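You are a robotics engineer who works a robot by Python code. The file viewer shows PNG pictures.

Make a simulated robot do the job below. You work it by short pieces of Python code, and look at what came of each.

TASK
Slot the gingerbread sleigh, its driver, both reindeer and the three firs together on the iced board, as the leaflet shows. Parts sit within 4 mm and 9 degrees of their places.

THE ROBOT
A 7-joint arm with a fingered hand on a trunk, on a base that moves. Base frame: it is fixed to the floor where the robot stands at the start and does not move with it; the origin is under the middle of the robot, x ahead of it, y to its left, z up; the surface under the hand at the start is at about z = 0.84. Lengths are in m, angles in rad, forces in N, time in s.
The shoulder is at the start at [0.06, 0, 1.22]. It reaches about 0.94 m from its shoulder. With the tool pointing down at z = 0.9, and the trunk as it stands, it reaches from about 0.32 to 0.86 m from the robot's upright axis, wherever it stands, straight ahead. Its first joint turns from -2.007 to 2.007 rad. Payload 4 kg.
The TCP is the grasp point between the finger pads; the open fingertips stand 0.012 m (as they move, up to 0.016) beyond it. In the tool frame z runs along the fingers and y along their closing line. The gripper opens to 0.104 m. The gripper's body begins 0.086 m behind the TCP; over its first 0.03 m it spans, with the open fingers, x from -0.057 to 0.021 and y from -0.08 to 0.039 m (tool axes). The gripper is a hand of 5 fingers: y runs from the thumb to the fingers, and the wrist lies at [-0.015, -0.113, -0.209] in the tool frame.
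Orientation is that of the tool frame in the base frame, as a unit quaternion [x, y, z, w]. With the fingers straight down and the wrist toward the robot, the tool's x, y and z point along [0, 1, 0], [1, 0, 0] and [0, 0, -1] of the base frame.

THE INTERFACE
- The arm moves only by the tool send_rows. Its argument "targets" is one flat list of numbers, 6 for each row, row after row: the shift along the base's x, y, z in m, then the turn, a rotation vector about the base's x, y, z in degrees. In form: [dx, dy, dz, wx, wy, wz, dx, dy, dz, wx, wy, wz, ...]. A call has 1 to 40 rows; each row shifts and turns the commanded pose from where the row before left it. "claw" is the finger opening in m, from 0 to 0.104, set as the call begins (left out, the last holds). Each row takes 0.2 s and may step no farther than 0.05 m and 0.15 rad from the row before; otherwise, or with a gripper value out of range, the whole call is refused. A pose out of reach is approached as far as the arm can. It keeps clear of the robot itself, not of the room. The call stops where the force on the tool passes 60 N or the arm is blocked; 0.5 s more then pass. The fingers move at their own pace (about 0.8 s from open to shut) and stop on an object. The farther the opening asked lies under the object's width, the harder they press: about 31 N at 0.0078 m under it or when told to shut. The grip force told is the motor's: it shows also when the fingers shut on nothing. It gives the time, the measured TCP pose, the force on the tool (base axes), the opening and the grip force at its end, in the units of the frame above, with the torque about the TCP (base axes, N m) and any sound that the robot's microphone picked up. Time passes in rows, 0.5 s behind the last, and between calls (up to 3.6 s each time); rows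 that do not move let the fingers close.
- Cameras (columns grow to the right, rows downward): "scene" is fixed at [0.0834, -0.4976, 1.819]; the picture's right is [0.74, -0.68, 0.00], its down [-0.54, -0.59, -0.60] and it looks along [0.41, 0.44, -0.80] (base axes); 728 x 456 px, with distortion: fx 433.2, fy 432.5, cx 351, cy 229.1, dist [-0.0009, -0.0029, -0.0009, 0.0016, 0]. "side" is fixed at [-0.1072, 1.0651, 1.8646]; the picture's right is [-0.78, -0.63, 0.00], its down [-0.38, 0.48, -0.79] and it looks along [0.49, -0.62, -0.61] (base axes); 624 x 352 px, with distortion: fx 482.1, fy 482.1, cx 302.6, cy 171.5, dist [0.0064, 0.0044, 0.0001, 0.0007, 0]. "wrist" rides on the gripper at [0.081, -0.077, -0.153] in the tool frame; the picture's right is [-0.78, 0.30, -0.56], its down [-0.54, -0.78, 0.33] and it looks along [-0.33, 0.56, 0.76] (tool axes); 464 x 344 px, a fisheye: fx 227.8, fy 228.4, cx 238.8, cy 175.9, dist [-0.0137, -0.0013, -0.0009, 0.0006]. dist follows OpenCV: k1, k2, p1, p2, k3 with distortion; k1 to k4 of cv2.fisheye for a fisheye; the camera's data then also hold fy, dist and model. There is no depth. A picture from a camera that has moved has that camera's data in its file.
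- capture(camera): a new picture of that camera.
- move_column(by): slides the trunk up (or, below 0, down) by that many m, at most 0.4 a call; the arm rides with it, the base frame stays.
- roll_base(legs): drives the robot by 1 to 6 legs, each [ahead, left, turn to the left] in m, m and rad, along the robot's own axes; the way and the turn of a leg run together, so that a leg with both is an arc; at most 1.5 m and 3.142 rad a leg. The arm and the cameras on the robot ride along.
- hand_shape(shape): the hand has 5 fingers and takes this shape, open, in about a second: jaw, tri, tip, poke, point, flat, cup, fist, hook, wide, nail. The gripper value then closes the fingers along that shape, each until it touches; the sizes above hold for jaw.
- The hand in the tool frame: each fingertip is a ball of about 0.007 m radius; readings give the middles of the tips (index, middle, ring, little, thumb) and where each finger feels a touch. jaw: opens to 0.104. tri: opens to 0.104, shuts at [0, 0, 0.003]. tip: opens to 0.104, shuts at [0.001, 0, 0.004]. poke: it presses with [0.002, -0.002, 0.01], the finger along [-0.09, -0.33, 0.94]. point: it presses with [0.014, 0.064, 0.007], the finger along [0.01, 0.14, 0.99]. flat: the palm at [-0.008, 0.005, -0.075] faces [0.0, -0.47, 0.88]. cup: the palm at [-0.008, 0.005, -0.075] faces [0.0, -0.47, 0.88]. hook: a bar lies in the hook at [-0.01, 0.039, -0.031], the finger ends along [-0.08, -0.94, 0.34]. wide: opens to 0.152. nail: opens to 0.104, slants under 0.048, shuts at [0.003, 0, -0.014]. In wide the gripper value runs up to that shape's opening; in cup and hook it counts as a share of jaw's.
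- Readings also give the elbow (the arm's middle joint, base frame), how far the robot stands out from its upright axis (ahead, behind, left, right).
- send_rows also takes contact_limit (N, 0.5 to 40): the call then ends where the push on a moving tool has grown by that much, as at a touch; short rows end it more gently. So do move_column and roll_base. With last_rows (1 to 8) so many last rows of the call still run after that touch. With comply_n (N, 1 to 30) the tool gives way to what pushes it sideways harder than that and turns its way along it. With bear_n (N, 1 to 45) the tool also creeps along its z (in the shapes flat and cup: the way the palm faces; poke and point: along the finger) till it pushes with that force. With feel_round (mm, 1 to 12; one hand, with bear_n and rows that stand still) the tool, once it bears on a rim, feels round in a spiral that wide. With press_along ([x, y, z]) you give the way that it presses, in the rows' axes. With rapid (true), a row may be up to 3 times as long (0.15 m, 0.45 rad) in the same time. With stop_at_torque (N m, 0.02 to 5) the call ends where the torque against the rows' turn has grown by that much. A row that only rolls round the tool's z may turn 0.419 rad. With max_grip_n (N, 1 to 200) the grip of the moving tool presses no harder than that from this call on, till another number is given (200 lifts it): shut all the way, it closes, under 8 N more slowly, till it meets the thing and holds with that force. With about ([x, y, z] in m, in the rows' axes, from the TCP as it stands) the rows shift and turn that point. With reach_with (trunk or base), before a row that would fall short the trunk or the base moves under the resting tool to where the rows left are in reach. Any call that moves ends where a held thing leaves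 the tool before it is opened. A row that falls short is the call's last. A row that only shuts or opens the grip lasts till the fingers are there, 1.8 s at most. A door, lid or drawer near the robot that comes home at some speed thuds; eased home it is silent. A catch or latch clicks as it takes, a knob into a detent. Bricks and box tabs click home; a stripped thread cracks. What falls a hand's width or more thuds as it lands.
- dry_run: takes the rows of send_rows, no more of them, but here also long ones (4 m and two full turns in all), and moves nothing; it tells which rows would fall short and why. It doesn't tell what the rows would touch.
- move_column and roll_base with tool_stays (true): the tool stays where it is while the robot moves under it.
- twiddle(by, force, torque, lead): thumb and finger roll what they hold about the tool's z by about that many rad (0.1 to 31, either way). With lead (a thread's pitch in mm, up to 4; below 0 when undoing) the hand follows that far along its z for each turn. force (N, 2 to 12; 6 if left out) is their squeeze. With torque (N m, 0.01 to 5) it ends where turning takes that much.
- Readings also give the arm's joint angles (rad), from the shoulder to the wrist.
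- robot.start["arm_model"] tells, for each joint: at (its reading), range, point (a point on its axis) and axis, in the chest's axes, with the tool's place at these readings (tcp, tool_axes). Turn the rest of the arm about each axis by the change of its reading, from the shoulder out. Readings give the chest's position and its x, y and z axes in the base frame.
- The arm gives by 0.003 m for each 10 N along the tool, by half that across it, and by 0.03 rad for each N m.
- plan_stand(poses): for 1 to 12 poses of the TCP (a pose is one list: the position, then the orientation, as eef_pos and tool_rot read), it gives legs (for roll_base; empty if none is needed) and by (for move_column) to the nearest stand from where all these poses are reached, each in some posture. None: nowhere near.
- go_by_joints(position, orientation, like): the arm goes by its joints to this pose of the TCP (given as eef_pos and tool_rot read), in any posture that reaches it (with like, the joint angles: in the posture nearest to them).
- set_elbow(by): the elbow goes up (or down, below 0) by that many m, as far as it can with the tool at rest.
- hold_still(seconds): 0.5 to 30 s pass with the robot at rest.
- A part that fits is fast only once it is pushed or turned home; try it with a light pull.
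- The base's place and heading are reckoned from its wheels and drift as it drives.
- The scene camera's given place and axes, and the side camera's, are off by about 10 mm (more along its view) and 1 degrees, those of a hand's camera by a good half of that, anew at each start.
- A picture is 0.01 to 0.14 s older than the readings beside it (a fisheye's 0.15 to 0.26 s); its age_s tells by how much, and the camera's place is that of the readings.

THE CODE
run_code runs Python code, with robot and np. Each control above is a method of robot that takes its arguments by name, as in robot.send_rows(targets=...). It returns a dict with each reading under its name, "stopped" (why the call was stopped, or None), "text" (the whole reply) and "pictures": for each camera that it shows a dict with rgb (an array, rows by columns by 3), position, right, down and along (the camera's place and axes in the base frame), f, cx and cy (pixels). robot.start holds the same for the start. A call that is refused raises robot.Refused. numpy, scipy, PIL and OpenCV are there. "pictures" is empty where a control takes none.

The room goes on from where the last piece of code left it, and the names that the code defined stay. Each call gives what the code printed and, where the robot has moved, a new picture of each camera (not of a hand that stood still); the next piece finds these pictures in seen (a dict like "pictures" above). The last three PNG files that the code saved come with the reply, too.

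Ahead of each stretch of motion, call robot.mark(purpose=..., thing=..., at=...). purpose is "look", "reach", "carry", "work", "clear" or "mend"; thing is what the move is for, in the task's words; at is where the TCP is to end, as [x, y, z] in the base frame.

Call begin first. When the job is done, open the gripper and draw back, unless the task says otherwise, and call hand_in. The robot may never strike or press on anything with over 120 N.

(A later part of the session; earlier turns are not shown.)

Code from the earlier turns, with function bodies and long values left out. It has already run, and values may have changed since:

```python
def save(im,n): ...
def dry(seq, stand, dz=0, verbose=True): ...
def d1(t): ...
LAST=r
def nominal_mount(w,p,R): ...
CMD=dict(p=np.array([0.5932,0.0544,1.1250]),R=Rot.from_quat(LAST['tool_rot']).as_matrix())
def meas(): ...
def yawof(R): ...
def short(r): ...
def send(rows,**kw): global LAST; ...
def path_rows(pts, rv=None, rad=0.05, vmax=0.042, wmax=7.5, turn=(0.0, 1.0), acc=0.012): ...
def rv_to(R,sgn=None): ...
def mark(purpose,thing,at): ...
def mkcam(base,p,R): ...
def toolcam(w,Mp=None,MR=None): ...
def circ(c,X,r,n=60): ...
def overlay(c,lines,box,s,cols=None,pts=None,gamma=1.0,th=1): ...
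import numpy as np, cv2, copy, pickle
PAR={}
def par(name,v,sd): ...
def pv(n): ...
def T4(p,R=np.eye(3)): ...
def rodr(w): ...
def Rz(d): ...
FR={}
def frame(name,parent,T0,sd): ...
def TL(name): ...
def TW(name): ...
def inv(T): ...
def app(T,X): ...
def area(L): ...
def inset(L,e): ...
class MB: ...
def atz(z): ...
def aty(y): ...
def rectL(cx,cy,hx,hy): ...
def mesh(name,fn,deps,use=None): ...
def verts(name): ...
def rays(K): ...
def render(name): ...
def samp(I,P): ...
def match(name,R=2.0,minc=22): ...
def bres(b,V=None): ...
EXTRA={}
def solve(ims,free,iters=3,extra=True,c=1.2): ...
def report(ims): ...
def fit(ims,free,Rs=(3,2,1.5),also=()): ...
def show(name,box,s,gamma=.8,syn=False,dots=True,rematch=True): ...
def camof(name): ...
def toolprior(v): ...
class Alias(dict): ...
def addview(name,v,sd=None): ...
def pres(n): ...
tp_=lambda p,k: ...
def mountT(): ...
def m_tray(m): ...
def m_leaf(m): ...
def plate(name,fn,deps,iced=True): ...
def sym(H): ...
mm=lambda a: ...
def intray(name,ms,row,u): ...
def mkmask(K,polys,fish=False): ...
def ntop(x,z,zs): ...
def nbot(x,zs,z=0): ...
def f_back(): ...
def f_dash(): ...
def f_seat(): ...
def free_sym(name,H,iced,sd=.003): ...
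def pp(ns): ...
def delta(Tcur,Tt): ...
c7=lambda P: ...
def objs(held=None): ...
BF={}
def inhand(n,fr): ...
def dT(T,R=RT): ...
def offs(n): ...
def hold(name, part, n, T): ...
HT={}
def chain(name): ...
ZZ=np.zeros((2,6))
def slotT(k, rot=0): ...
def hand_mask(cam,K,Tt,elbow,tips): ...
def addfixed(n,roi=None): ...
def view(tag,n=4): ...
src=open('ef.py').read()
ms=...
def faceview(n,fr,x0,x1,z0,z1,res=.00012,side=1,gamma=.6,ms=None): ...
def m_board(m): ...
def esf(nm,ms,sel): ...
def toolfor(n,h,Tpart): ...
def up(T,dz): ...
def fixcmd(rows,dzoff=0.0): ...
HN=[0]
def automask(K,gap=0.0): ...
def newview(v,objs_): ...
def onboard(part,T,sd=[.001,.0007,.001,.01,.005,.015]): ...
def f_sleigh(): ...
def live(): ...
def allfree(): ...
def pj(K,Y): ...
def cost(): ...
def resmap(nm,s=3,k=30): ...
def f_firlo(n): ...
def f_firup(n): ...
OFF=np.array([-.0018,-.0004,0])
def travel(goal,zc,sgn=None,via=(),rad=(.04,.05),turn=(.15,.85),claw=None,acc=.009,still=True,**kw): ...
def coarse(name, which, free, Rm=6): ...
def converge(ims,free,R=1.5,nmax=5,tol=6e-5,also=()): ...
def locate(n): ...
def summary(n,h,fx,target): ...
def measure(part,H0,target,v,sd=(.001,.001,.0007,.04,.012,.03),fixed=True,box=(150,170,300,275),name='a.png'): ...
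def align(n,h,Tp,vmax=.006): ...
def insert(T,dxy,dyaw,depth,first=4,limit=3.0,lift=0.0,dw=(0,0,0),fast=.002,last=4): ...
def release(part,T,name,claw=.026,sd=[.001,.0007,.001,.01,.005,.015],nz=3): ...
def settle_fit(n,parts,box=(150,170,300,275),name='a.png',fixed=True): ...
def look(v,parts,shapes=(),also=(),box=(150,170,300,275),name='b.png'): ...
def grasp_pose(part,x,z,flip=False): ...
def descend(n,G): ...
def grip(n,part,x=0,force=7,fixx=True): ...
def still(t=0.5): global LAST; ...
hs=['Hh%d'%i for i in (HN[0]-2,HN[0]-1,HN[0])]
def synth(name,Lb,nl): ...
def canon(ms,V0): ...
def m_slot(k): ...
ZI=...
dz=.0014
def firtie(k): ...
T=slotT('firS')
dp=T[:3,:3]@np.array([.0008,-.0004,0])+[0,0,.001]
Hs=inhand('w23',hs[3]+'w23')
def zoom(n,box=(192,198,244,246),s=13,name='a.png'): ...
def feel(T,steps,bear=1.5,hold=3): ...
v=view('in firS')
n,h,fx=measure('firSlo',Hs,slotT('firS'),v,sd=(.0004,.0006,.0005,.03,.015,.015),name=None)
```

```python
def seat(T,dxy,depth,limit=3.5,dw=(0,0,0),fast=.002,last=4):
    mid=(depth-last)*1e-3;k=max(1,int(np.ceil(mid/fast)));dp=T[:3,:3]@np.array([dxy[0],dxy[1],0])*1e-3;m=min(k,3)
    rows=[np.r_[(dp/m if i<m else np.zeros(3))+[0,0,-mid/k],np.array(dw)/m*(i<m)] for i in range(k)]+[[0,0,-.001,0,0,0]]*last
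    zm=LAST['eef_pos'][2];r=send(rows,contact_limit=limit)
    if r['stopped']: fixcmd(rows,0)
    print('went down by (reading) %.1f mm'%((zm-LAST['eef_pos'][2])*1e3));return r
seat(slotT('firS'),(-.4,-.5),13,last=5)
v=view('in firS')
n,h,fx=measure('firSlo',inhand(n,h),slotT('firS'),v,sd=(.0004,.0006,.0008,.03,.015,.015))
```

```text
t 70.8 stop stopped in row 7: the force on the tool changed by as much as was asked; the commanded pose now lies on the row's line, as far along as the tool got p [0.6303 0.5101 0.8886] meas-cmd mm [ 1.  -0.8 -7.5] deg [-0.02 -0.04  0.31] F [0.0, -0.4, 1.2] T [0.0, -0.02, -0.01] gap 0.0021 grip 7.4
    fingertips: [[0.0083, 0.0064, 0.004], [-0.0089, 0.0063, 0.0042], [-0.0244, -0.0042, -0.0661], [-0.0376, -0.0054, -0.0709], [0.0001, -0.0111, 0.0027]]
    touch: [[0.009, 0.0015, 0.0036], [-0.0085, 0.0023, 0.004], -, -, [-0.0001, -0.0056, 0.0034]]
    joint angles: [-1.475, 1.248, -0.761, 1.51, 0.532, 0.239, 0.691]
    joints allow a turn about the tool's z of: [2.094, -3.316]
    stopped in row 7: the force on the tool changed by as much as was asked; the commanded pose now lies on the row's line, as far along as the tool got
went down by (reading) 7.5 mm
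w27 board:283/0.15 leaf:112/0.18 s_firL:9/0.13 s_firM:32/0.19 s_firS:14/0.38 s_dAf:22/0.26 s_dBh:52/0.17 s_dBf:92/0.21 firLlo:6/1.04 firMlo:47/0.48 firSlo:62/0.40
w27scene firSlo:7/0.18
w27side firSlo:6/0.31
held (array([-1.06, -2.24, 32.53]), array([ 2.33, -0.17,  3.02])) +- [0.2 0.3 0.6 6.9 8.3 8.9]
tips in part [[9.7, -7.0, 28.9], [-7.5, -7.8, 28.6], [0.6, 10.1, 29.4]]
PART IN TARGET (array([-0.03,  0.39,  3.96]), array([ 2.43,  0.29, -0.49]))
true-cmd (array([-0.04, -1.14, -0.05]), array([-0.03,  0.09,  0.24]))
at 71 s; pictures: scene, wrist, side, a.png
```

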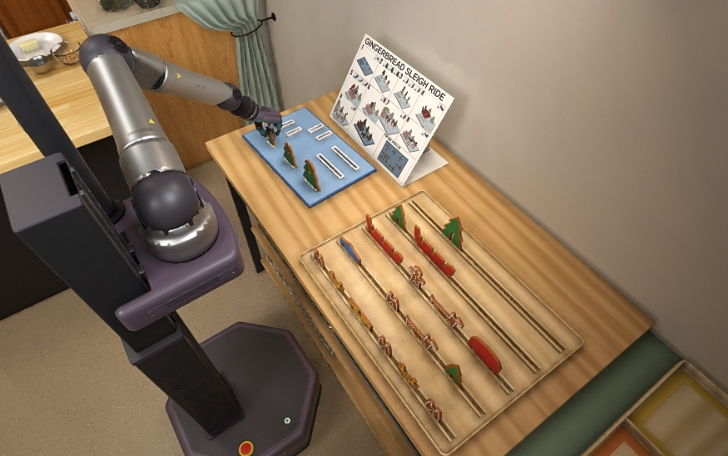

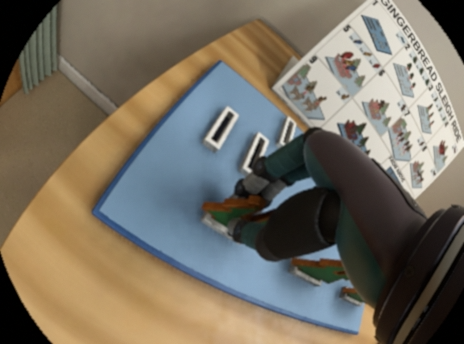

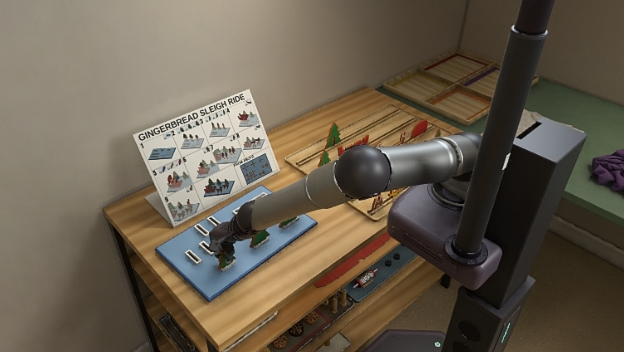

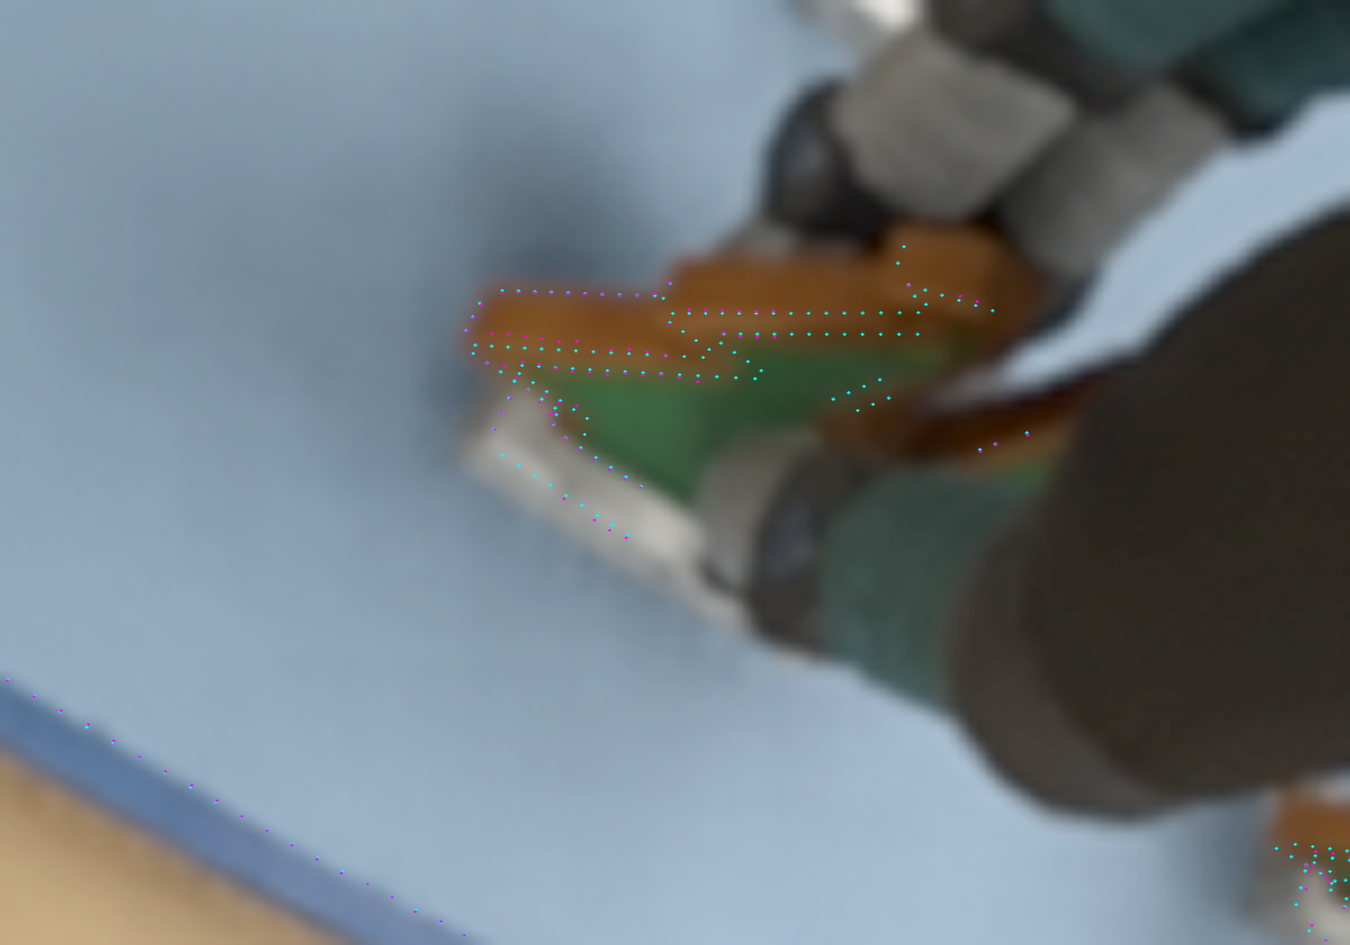

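```python
rs=src[src.index('def render('):src.index('def synth(')].replace("        V=app(Tc@TW(fr),verts(ms));F","        if fr[0]=='H': im['Lb0']=Lb.copy();im['hbase']=base\n        V=app(Tc@TW(fr),verts(ms));F");exec(rs)
ms=ms if isinstance(ms,str) and ms.startswith('def match') else src[src.index('def match('):src.index('def bres(')].replace('minc=22','minc=12').replace('(g1>7)','(g1>3.5)').replace('(5/np.maximum(g2,1))','(3.5/np.maximum(g2,1))').replace("*im.get('sig',1)","*im.get('sig',1)*M.get('sig',1)")
ms2=ms.replace("        im['drawn'].append(x[ok])","""        if 'Lb0' in im:
            oo=np.arange(-2.5,2.6,.5)*(1 if K['model']=='fisheye' else .6);ii=idx((x[:,None]+n[:,None]*oo[None,:,None]).reshape(-1,2));hh=(Lb[ii]>=im['hbase']).reshape(len(x),-1)
            if fr[0]=='H': l0=im['Lb0'][ii].reshape(len(x),-1);ok&=hh.all(1)|(l0==l0[:,:1]).all(1)
            else: ok&=~hh.any(1)
        im['drawn'].append(x[ok])""").replace("im['S']=S;out=[]","im['S']=S;out=[]").replace("    im['M']=out;return out","    im['M']=out;im.pop('Lb0',None);return out")
exec(ms2)
n=release('firSlo',up(slotT('firS'),.004),'small fir, lower half');settle_fit(n,['firSlo'])
G=grasp_pose('firLup',0,.087)
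mark('reach','large fir, upper half',G[:3,3])
travel(up(G,.045),1.005,rad=(.05,.03),acc=.012)
v=view('hover firL up')
n=look(v,['firLup'])
```

```text
t 72.5 stop None p [0.6304 0.5102 0.8884] meas-cmd mm [ 0.6 -0.2 -0.2] deg [-0.02 -0.04  0.31] F [0.2, -0.3, 0.0] T [0.0, 0.03, 0.03] gap 0.0266 grip 0.0
    mean force: [-0.24, -0.19, 0.23]
    fingertips: [[0.009, 0.0196, 0.0033], [-0.0077, 0.0202, 0.0042], [-0.0259, -0.007, -0.0557], [-0.0348, -0.0078, -0.0617], [0.0001, -0.0213, 0.0022]]
    joint angles: [-1.475, 1.248, -0.761, 1.51, 0.534, 0.239, 0.691]
    joints allow a turn about the tool's z of: [2.094, -3.316]
w28 board:285/0.15 leaf:111/0.14 s_firL:11/0.13 s_firM:29/0.17 s_firS:17/0.31 s_dAf:23/0.19 s_dBh:28/0.19 s_dBf:92/0.15 firLlo:7/0.54 firMlo:33/0.41 firSlo:69/0.37
true-cmd (array([ 0.04, -1.07, -0.22]), array([-0.04,  0.09,  0.25]))
BfirSlo [-0.1 -0.4 -1.   6.1  0.6 -1.9] +- [0.2 0.3 0.5 4.9 4.2 6.5]
rows 23
t 78.2 stop None p [ 0.7563 -0.1522  0.9828] meas-cmd mm [-1.3 -1.1 -1.7] deg [0.41 0.05 0.13] F [-0.1, -0.3, -1.1] T [0.0, -0.02, 0.01] gap 0.0266 grip 0.0
    mean force: [0.13, -0.07, -0.3]
    fingertips: [[0.009, 0.0196, 0.0033], [-0.0077, 0.0202, 0.0042], [-0.0259, -0.007, -0.0557], [-0.0365, -0.0078, -0.0615], [0.0001, -0.0213, 0.0022]]
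    joint angles: [0.679, 0.983, 0.428, 1.374, -0.166, 0.251, -0.374]
    joints allow a turn about the tool's z of: [2.443, -1.571]
w29 tray:929/0.19 leaf:133/0.21 firLup:123/0.30 firMup:65/0.31 sleigh:64/0.52 sleigh:161/0.38
true-cmd (array([-1.76, -2.72, -1.47]), array([ 0.33, -0.03,  0.11]))
TfirLup [ 2.   0.   0.  -2.1  0.   1.2] +- [0.1 0.1 0.  1.8 0.  2.8]
at 78 s; pictures: scene, wrist, side, a.png, b.png
```

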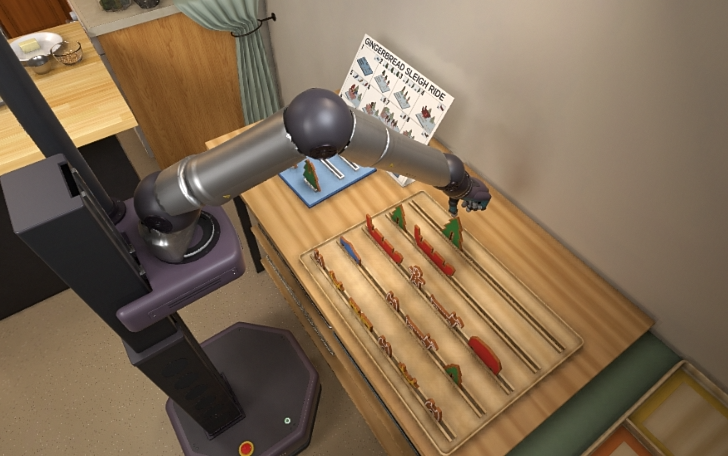

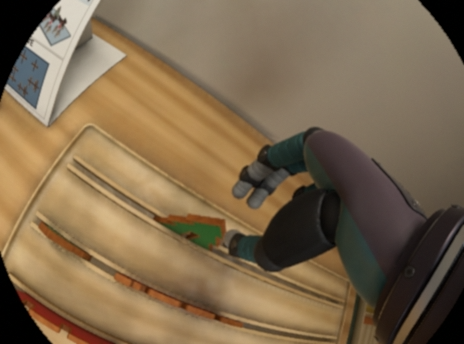

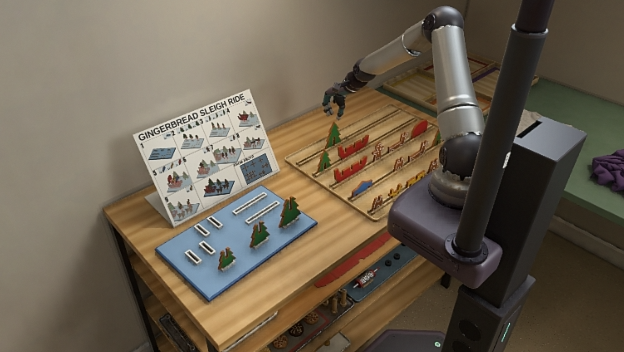

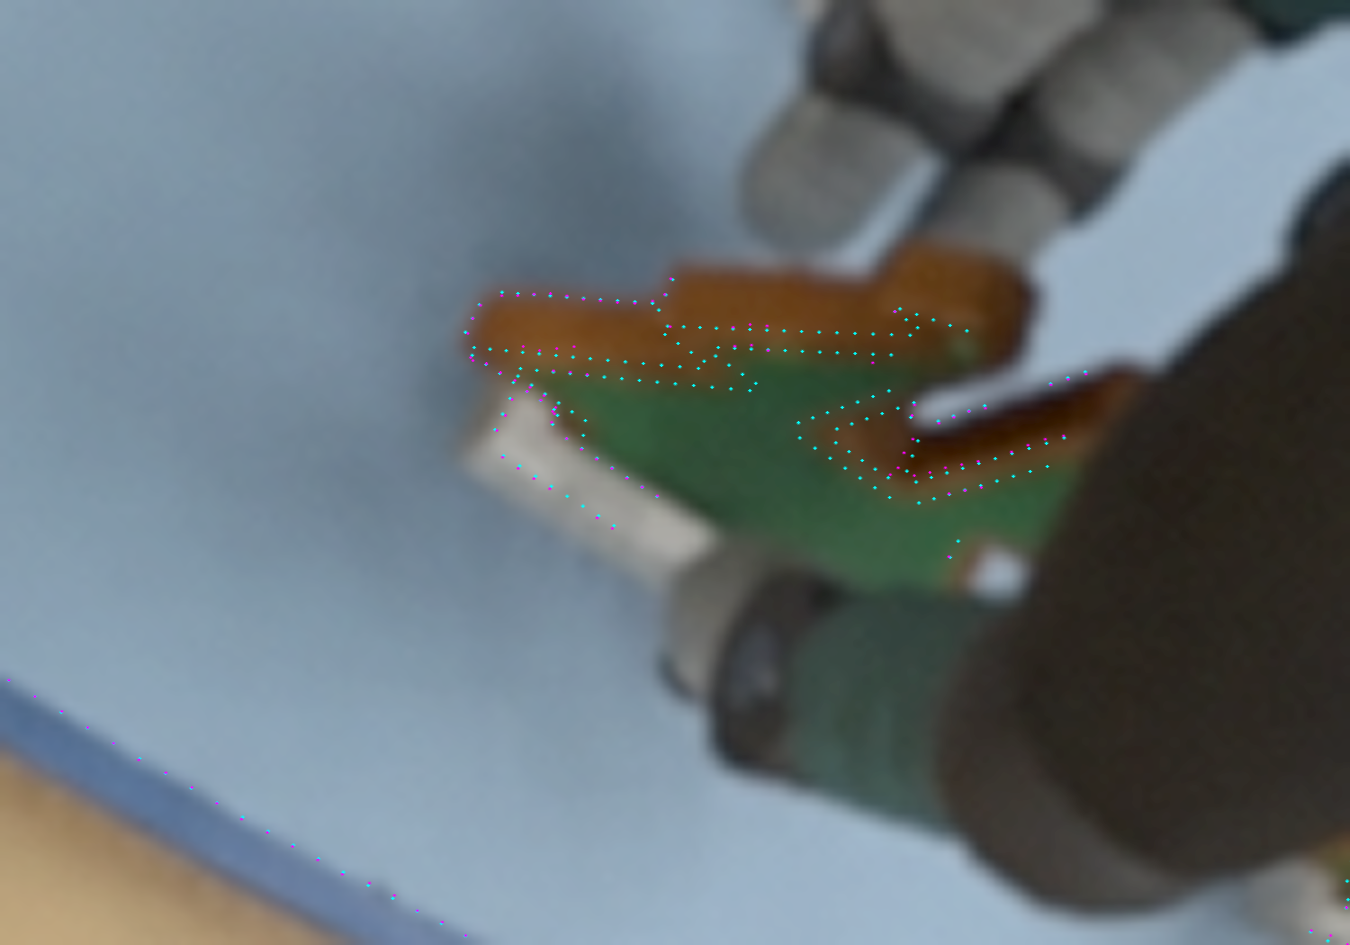

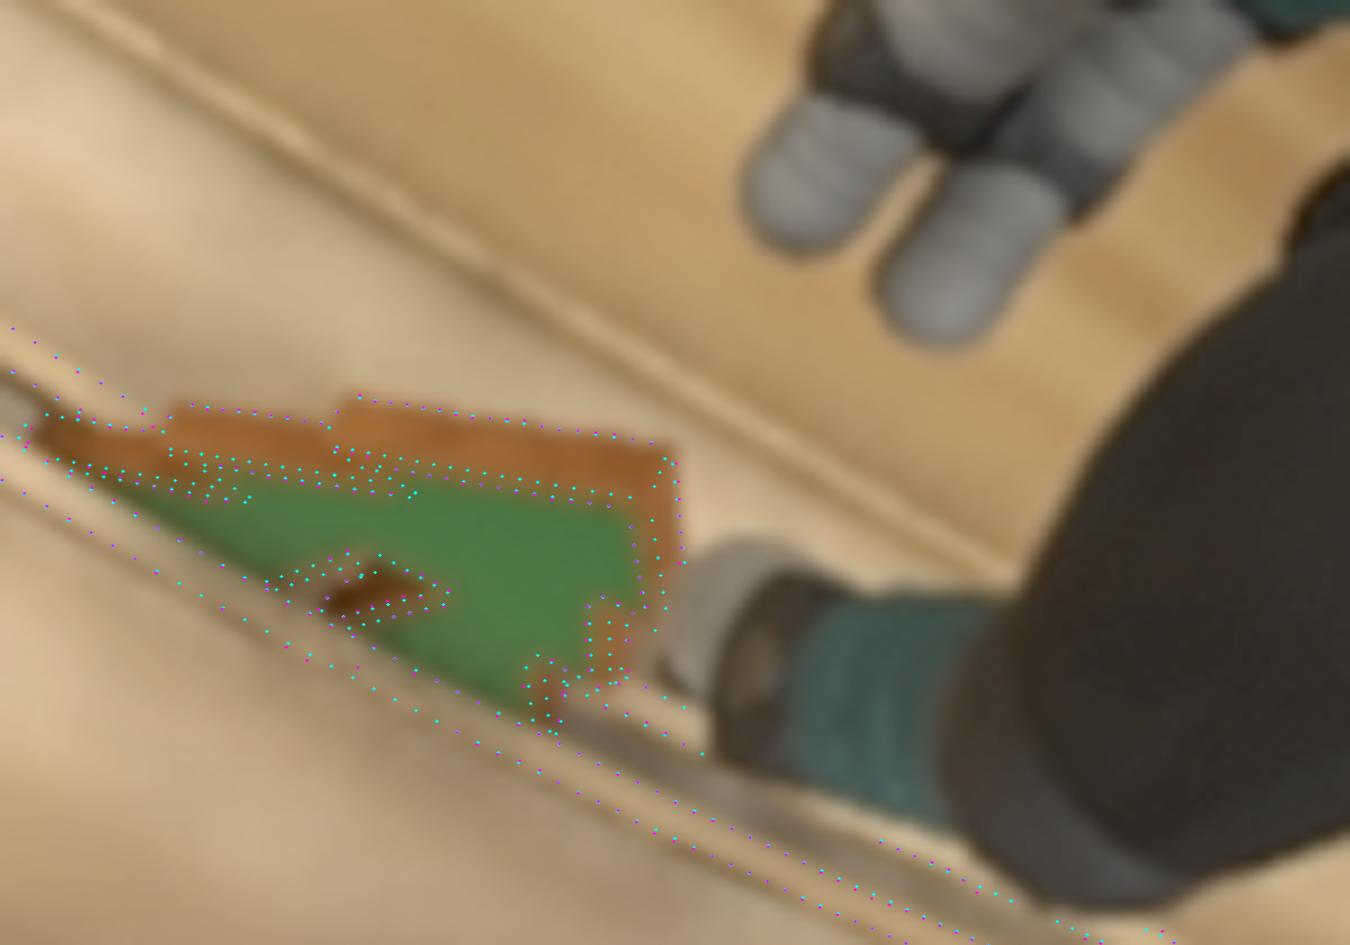

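```python
OFF=np.array([-.0013,-.0007,-.0005])
def descend(n,G,relax=.5):
    dp,dw=delta(TW('t'+n),G);o=TW('t'+n)[:3,3]-CMD['p'];dp=dp+relax*(o-OFF)*[.5,1,0];print('down',(dp*1e3).round(1),dw.round(2));c=CMD['p'].copy()
    rows=path_rows([c+[dp[0],dp[1],dp[2]*.4],c+dp],dw,rad=.02,vmax=.022,acc=.009,turn=(0,.6))
    return send(np.vstack([rows,ZZ]))
G=grasp_pose('firLup',0,.087);descend(n,G)
v=view('at firL up');n=look(v,['firLup']);print('part in tool',dT(inhand(n,'TfirLup')))
n,h,fx=grip(n,'firLup',force=9);Hg=inhand(n,h)
```

```text
down [ -0.    1.7 -43.5] [-0.33  0.03  0.05]
t 79.4 stop None p [ 0.7576 -0.1488  0.9385] meas-cmd mm [ 0.   0.6 -2.4] deg [ 0.08 -0.09  0.08] F [-0.2, -0.7, -0.1] T [0.05, -0.02, 0.04] gap 0.0266 grip 0.0
    mean force: [0.23, 0.21, -0.13]
    fingertips: [[0.009, 0.0196, 0.0033], [-0.0077, 0.0202, 0.0042], [-0.0259, -0.007, -0.0557], [-0.0365, -0.0078, -0.0615], [0.0001, -0.0213, 0.0022]]
    joint angles: [0.648, 1.063, 0.393, 1.367, -0.18, 0.168, -0.374]
    joints allow a turn about the tool's z of: [2.443, -1.396]
w30 tray:891/0.21 leaf:110/0.21 firLup:151/0.34 firMup:93/0.31 sleigh:7/1.23 sleigh:181/0.37
true-cmd (array([-0.67,  0.19, -1.74]), array([0.04, 0.09, 0.07]))
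TfirLup [ 1.6 -0.1  0.   2.3  0.   1.1] +- [0.1 0.1 0.  1.6 0.  2.7]
part in tool (array([-1.92, -1.17, 90.34]), array([-0.06,  0.33, -0.04]))
shift [-0.5 -2.4  0. ]
t 81.2 stop None p [ 0.7567 -0.1514  0.9384] meas-cmd mm [-0.4  0.4 -2.6] deg [-0.08 -0.08  0.17] F [-0.2, 0.2, 1.0] T [0.0, 0.02, 0.04] gap 0.0024 grip 8.9
    mean force: [0.03, 0.27, 0.27]
    fingertips: [[0.0081, 0.007, 0.004], [-0.009, 0.0077, 0.0041], [-0.0252, -0.0074, -0.0594], [-0.0367, -0.0081, -0.065], [0.0001, -0.0098, 0.0031]]
    touch: [[0.0082, 0.0027, 0.0039], [-0.0092, 0.0017, 0.0035], -, -, [0.0001, -0.0053, 0.0035]]
    joint angles: [0.653, 1.065, 0.396, 1.363, -0.182, 0.169, -0.379]
    joints allow a turn about the tool's z of: [2.443, -1.571]
w31 tray:905/0.19 leaf:106/0.25 firMup:105/0.39 sleigh:6/1.83 sleigh:172/0.44 firLup:90/0.36
held (array([ 0.42, -1.14, 90.09]), array([-0.19,  0.78,  0.57])) +- [0.2 0.2 0.4 3.1 3.  5.1]
tips in part [[8.9, -8.3, 86.0], [-8.2, -9.2, 86.1], [0.8, 8.4, 87.0]]
true-cmd (array([-0.63,  0.6 , -2.18]), array([-0.02, -0.  ,  0.05]))
at 81 s; pictures: scene, wrist, side, b.png, a.png
```

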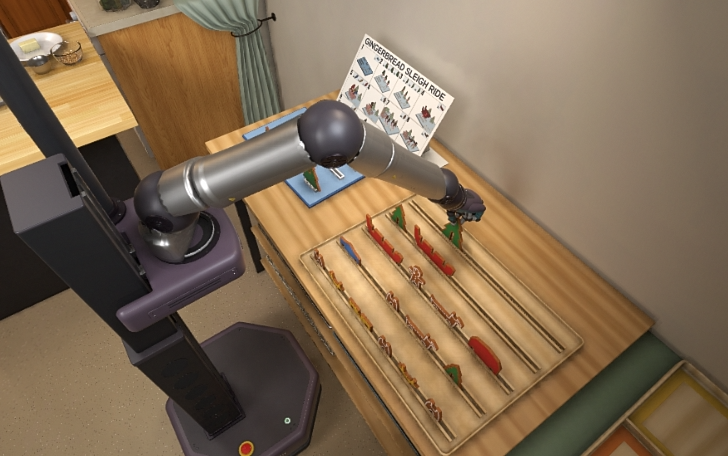

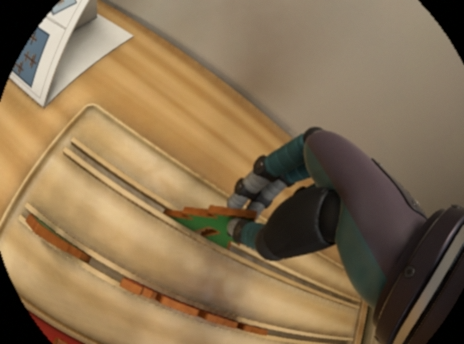

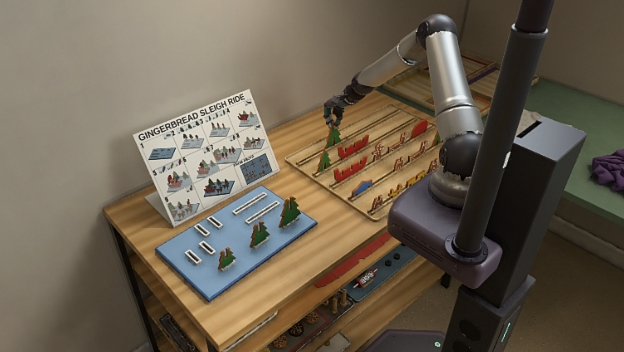

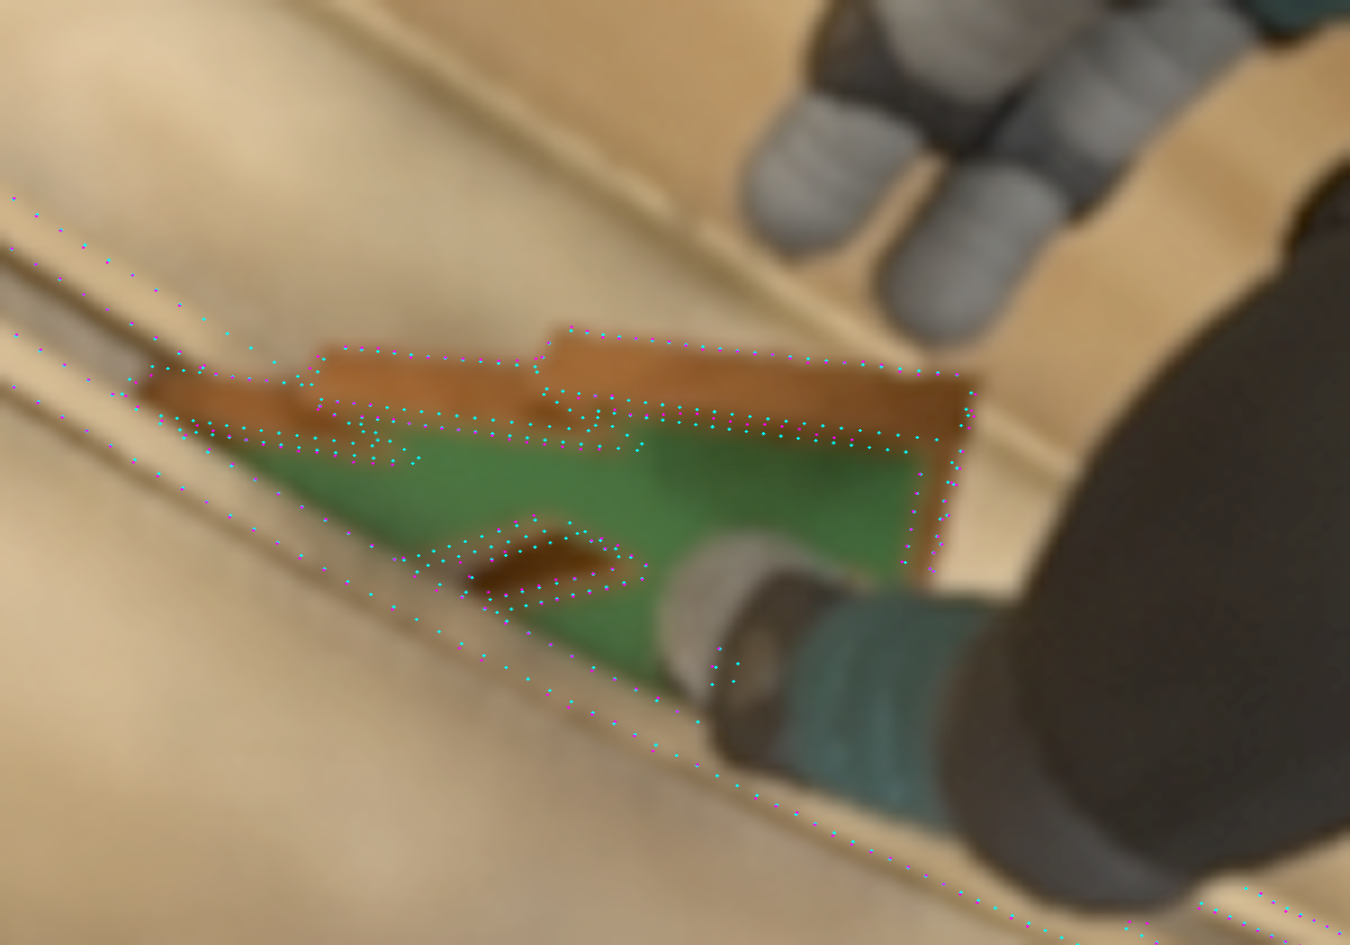

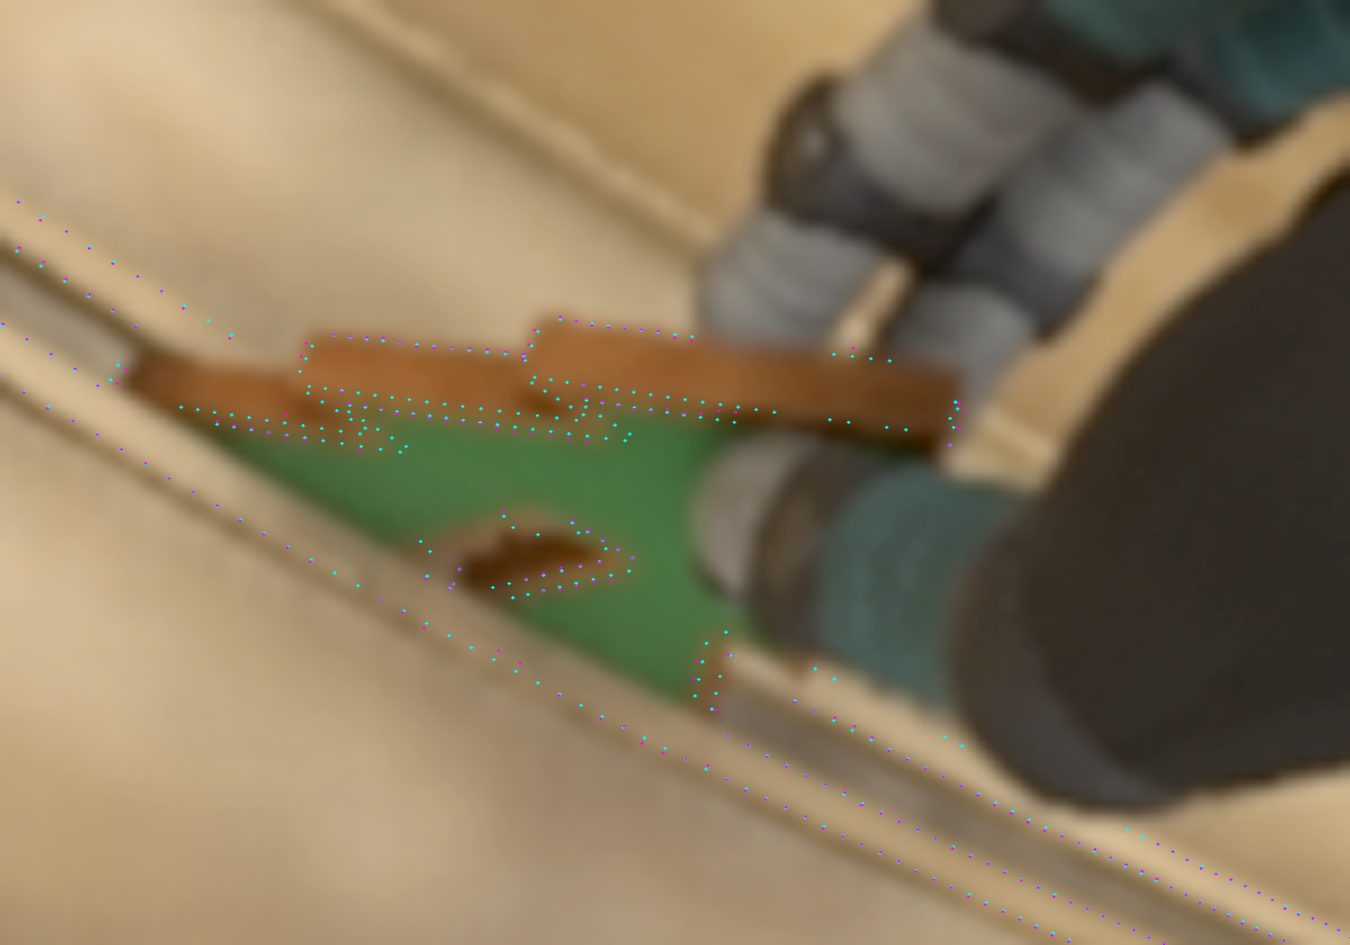

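```python
def crossT(lower,x,dz,rot=90):
    # a part standing upright across the board part 'lower', at its x, dz over its foot
    T=TW(BF[lower]);return T@T4([x,0,dz],Rz(rot))
def firT(k): return crossT(f'fir{k}lo',0,pv(f'fir{k}lo')[11]-pv(f'fir{k}up')[8])
def firtop(k): return pv(f'fir{k}lo')[9]-pv(f'fir{k}lo')[11]+pv(f'fir{k}up')[8]
print(firtop('L'))
goal=up(firT('L'),firtop('L')+.014)@inv(Hg);print(goal[:3,3])
mark('carry','large fir, upper half',(firT('L')@inv(Hg))[:3,3]+[0,0,.01])
travel(goal,goal[2,3]+.012,rad=(.07,.02))
v=view('over firL lo')
def measure(part,H0,target,v,sd=(.001,.001,.0005,.04,.015,.03),fixed=True,box=(140,165,300,290),name='a.png',free=()):
    n=newview(v,objs());HN[0]+=1;nm='h%d'%HN[0];h=hold(nm,part,n,H0);PAR['H'+nm]['sd'][:]=sd;fr=['t'+n,'H'+nm]+[BF[p] for p in free]
    locate(n);coarse(n,lambda ms,fr:fr==h,['H'+nm]);fx=addfixed(n) if fixed else []
    fit([n]+fx,fr,Rs=(2.5,));converge([n]+fx,fr,nmax=4);summary(n,h,fx,target() if callable(target) else target);pp(fr[2:])
    if name: save(show(n,box,9,gamma=.7,rematch=False),name)
    return n,h,fx
n,h,fx=measure('firLup',Hg,lambda:firT('L'),v,sd=(.002,.003,.0006,.04,.02,.03),free=['firLlo'])
save(resmap(n),'b.png')
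```

```text
0.0898948714347487
[0.6052243  0.27153931 1.06094899]
rows 23
t 87.2 stop None p [0.6061 0.2721 1.0585] meas-cmd mm [-0.4 -0.1 -2.9] deg [0.17 0.28 0.03] F [0.5, 0.5, -0.7] T [-0.02, 0.01, 0.0] gap 0.0009 grip 9.1
    mean force: [0.12, 0.02, -0.29]
    fingertips: [[0.0089, 0.0066, 0.0043], [-0.007, 0.0048, 0.0042], [-0.0252, -0.0032, -0.0655], [-0.0366, -0.005, -0.0703], [-0.0006, -0.0111, 0.0028]]
    touch: [[0.0082, 0.002, 0.0037], [-0.0078, 0.0014, 0.0033], -, -, [0.0005, -0.0053, 0.0033]]
    joint angles: [0.6, 0.909, 1.133, 1.812, -0.276, 0.682, -1.18]
    joints allow a turn about the tool's z of: [1.047, -2.618]
w32 board:225/0.15 tray:1/0.81 leaf:83/0.30 s_firL:27/0.31 s_firM:17/0.28 s_firS:17/0.31 s_slN:65/0.15 s_slF:80/0.16 s_dAh:1/0.13 s_dAf:1/0.29 s_dBh:27/0.17 s_dBf:41/0.15 firLlo:85/0.27 firMlo:83/0.32 firSlo:55/0.47 firLup:159/0.29
w32scene firLup:16/0.35
w32side firLup:45/0.32
held (array([ 0.83, -3.9 , 89.04]), array([0.89, 0.43, 5.06])) +- [0.2 0.1 0.3 2.  2.7 2.5]
tips in part [[9.5, -8.4, 84.8], [-6.5, -8.0, 85.0], [-1.5, 8.4, 86.1]]
PART IN TARGET (array([ -3.41,   1.18, 102.91]), array([ 1.07,  0.27, -4.8 ]))
true-cmd (array([ 2.12,  0.13, -2.28]), array([ 0.24, -0.01, -0.05]))
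BfirLlo [ 0.  -0.1  2.6 -3.5  1.   2.9] +- [0.3 0.2 0.5 2.4 3.4 4.1]
at 87 s; pictures: scene, wrist, side, a.png, b.png
```

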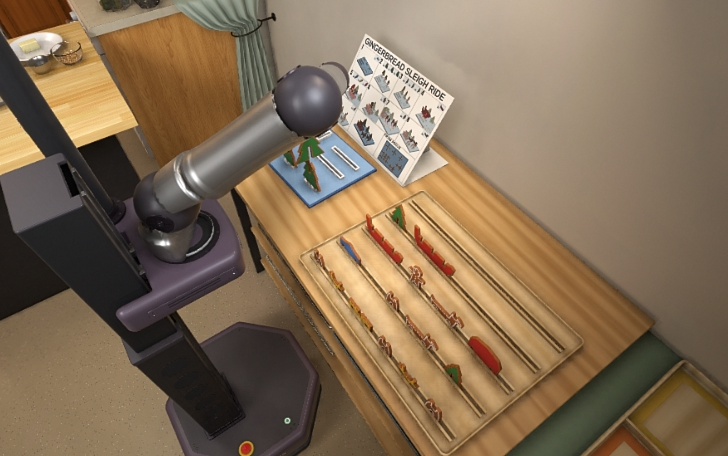

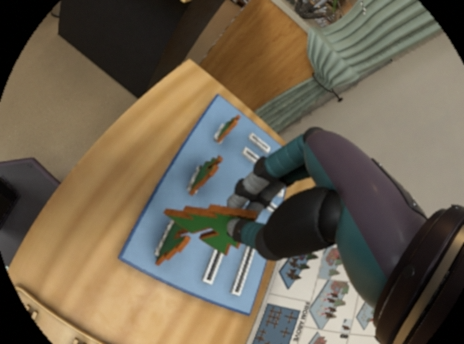

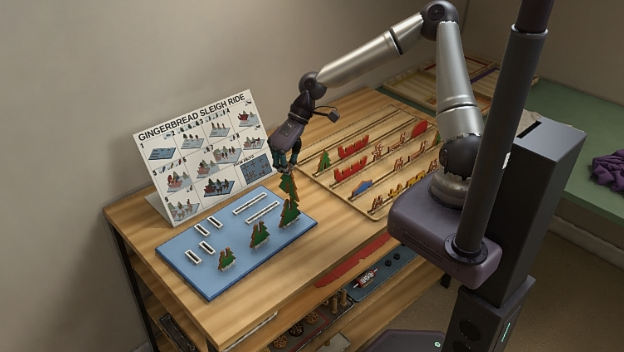

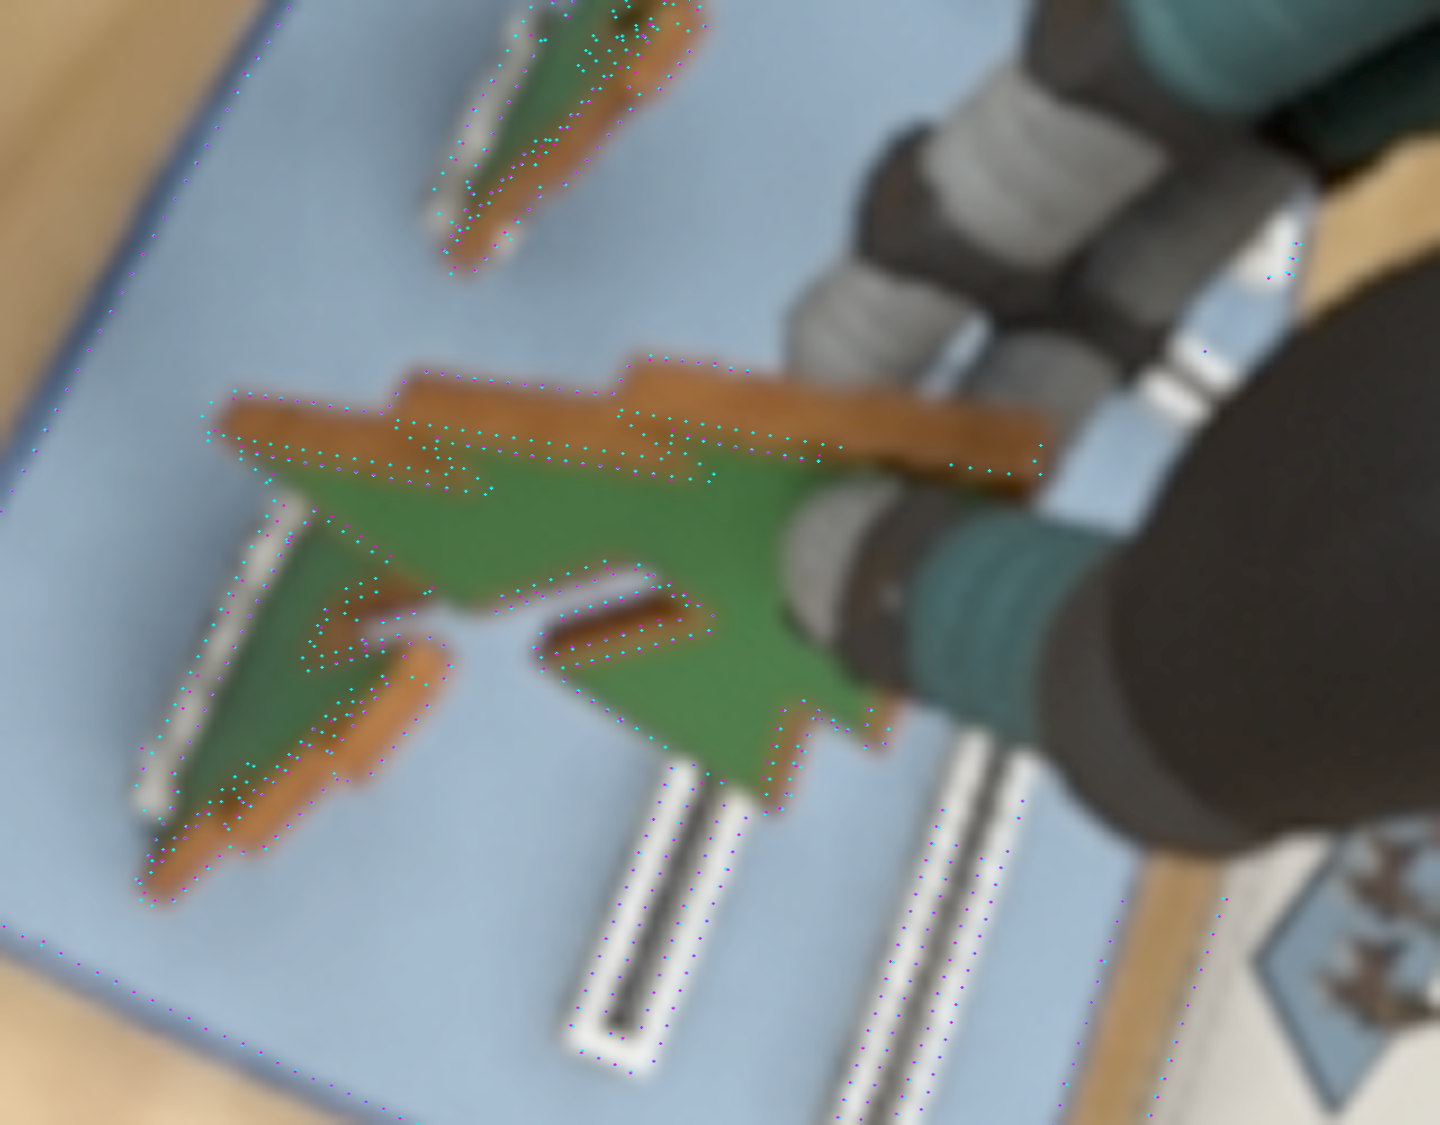

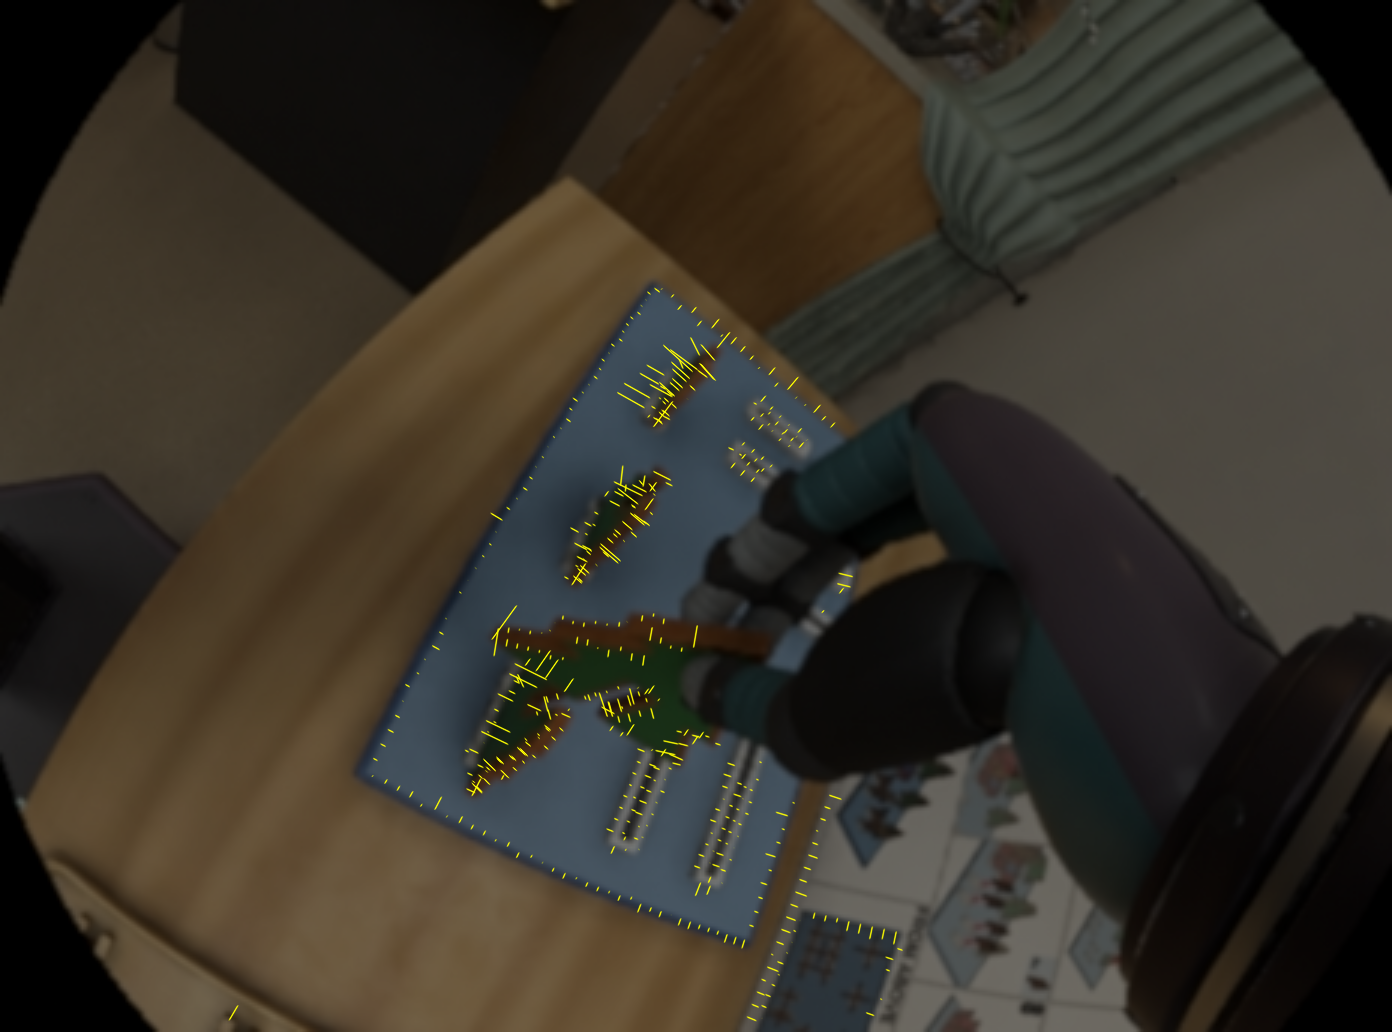

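```python
def lower_to(n,h,Tp,first=.010,step=.005,limit=2.5,bias=(0,0)):
    # line up within the first millimetres, then straight down until the part is at Tp
    goal=toolfor(n,h,Tp@T4([bias[0]*1e-3,bias[1]*1e-3,0]));dp,dw=delta(TW('t'+n),goal);print('move',(dp*1e3).round(2),dw.round(2))
    first=min(first,max(-dp[2],0));k=max(2,int(np.ceil(np.linalg.norm(dw)/2.5)),int(np.ceil(np.hypot(dp[0],dp[1])/.003)))
    if dp[2]>0: first=-dp[2]
    rows=[np.r_[dp[:2]/k,-first/k,dw/k]]*k;rest=-dp[2]-first
    if rest>1e-4: m=int(np.ceil(rest/step));rows+=[[0,0,-rest/m,0,0,0]]*m
    rows+=[np.zeros(6)]*2;r=send(rows,contact_limit=limit)
    if r['stopped']: fixcmd(rows,0)
    return r
zmid=pv('firLup')[8]
lower_to(n,h,up(firT('L'),zmid+.006))
v=view('firL half way')
n,h,fx=measure('firLup',inhand(n,h),lambda:firT('L'),v,sd=(.001,.001,.0004,.02,.01,.02),free=['firLlo'])
```

```text
move [ -2.99  -0.27 -51.75] [1.08 0.18 4.81]
t 89.9 stop None p [0.6037 0.2704 1.0088] meas-cmd mm [ 0.2 -1.6 -0.9] deg [ 0.08  0.09 -0.18] F [1.2, -0.2, -0.2] T [0.03, -0.02, -0.02] gap 0.0005 grip 9.0
    mean force: [0.11, 0.02, -0.7]
    fingertips: [[0.0089, 0.0066, 0.0043], [-0.007, 0.005, 0.0042], [-0.0252, -0.0032, -0.0655], [-0.0366, -0.005, -0.0703], [0.0017, -0.011, 0.0027]]
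    touch: [[0.0089, 0.0016, 0.0045], [-0.0068, 0.0001, 0.0045], -, -, [0.0001, -0.0067, 0.0036]]
    joint angles: [0.569, 1.038, 1.073, 1.799, -0.337, 0.651, -1.279]
    joints allow a turn about the tool's z of: [1.571, -2.618]
w33 board:236/0.16 leaf:79/0.18 s_firL:25/0.26 s_firM:15/0.42 s_firS:16/0.21 s_slN:91/0.14 s_slF:82/0.14 s_dAh:3/0.37 s_dAf:8/0.12 s_dBh:7/0.05 s_dBf:15/0.12 firLlo:74/0.41 firMlo:95/0.47 firSlo:64/0.61 firLup:113/0.28
w33scene 
w33side firLup:33/0.21
held (array([ 1.24, -3.32, 89.1 ]), array([0.41, 0.53, 6.57])) +- [0.2 0.1 0.3 2.1 3.3 3. ]
tips in part [[9.5, -8.3, 84.8], [-6.5, -8.6, 85.0], [0.3, 8.3, 86.3]]
PART IN TARGET (array([ 0.72,  1.04, 55.08]), array([-0.36,  0.45, -2.42]))
true-cmd (array([ 2.3 , -0.27, -0.7 ]), array([ 0.14, -0.08, -0.25]))
BfirLlo [ 1.1 -0.4  0.1  4.6  0.2 15.3] +- [0.3 0.3 0.8 2.9 3.5 5.8]
at 90 s; pictures: scene, wrist, side, a.png
```

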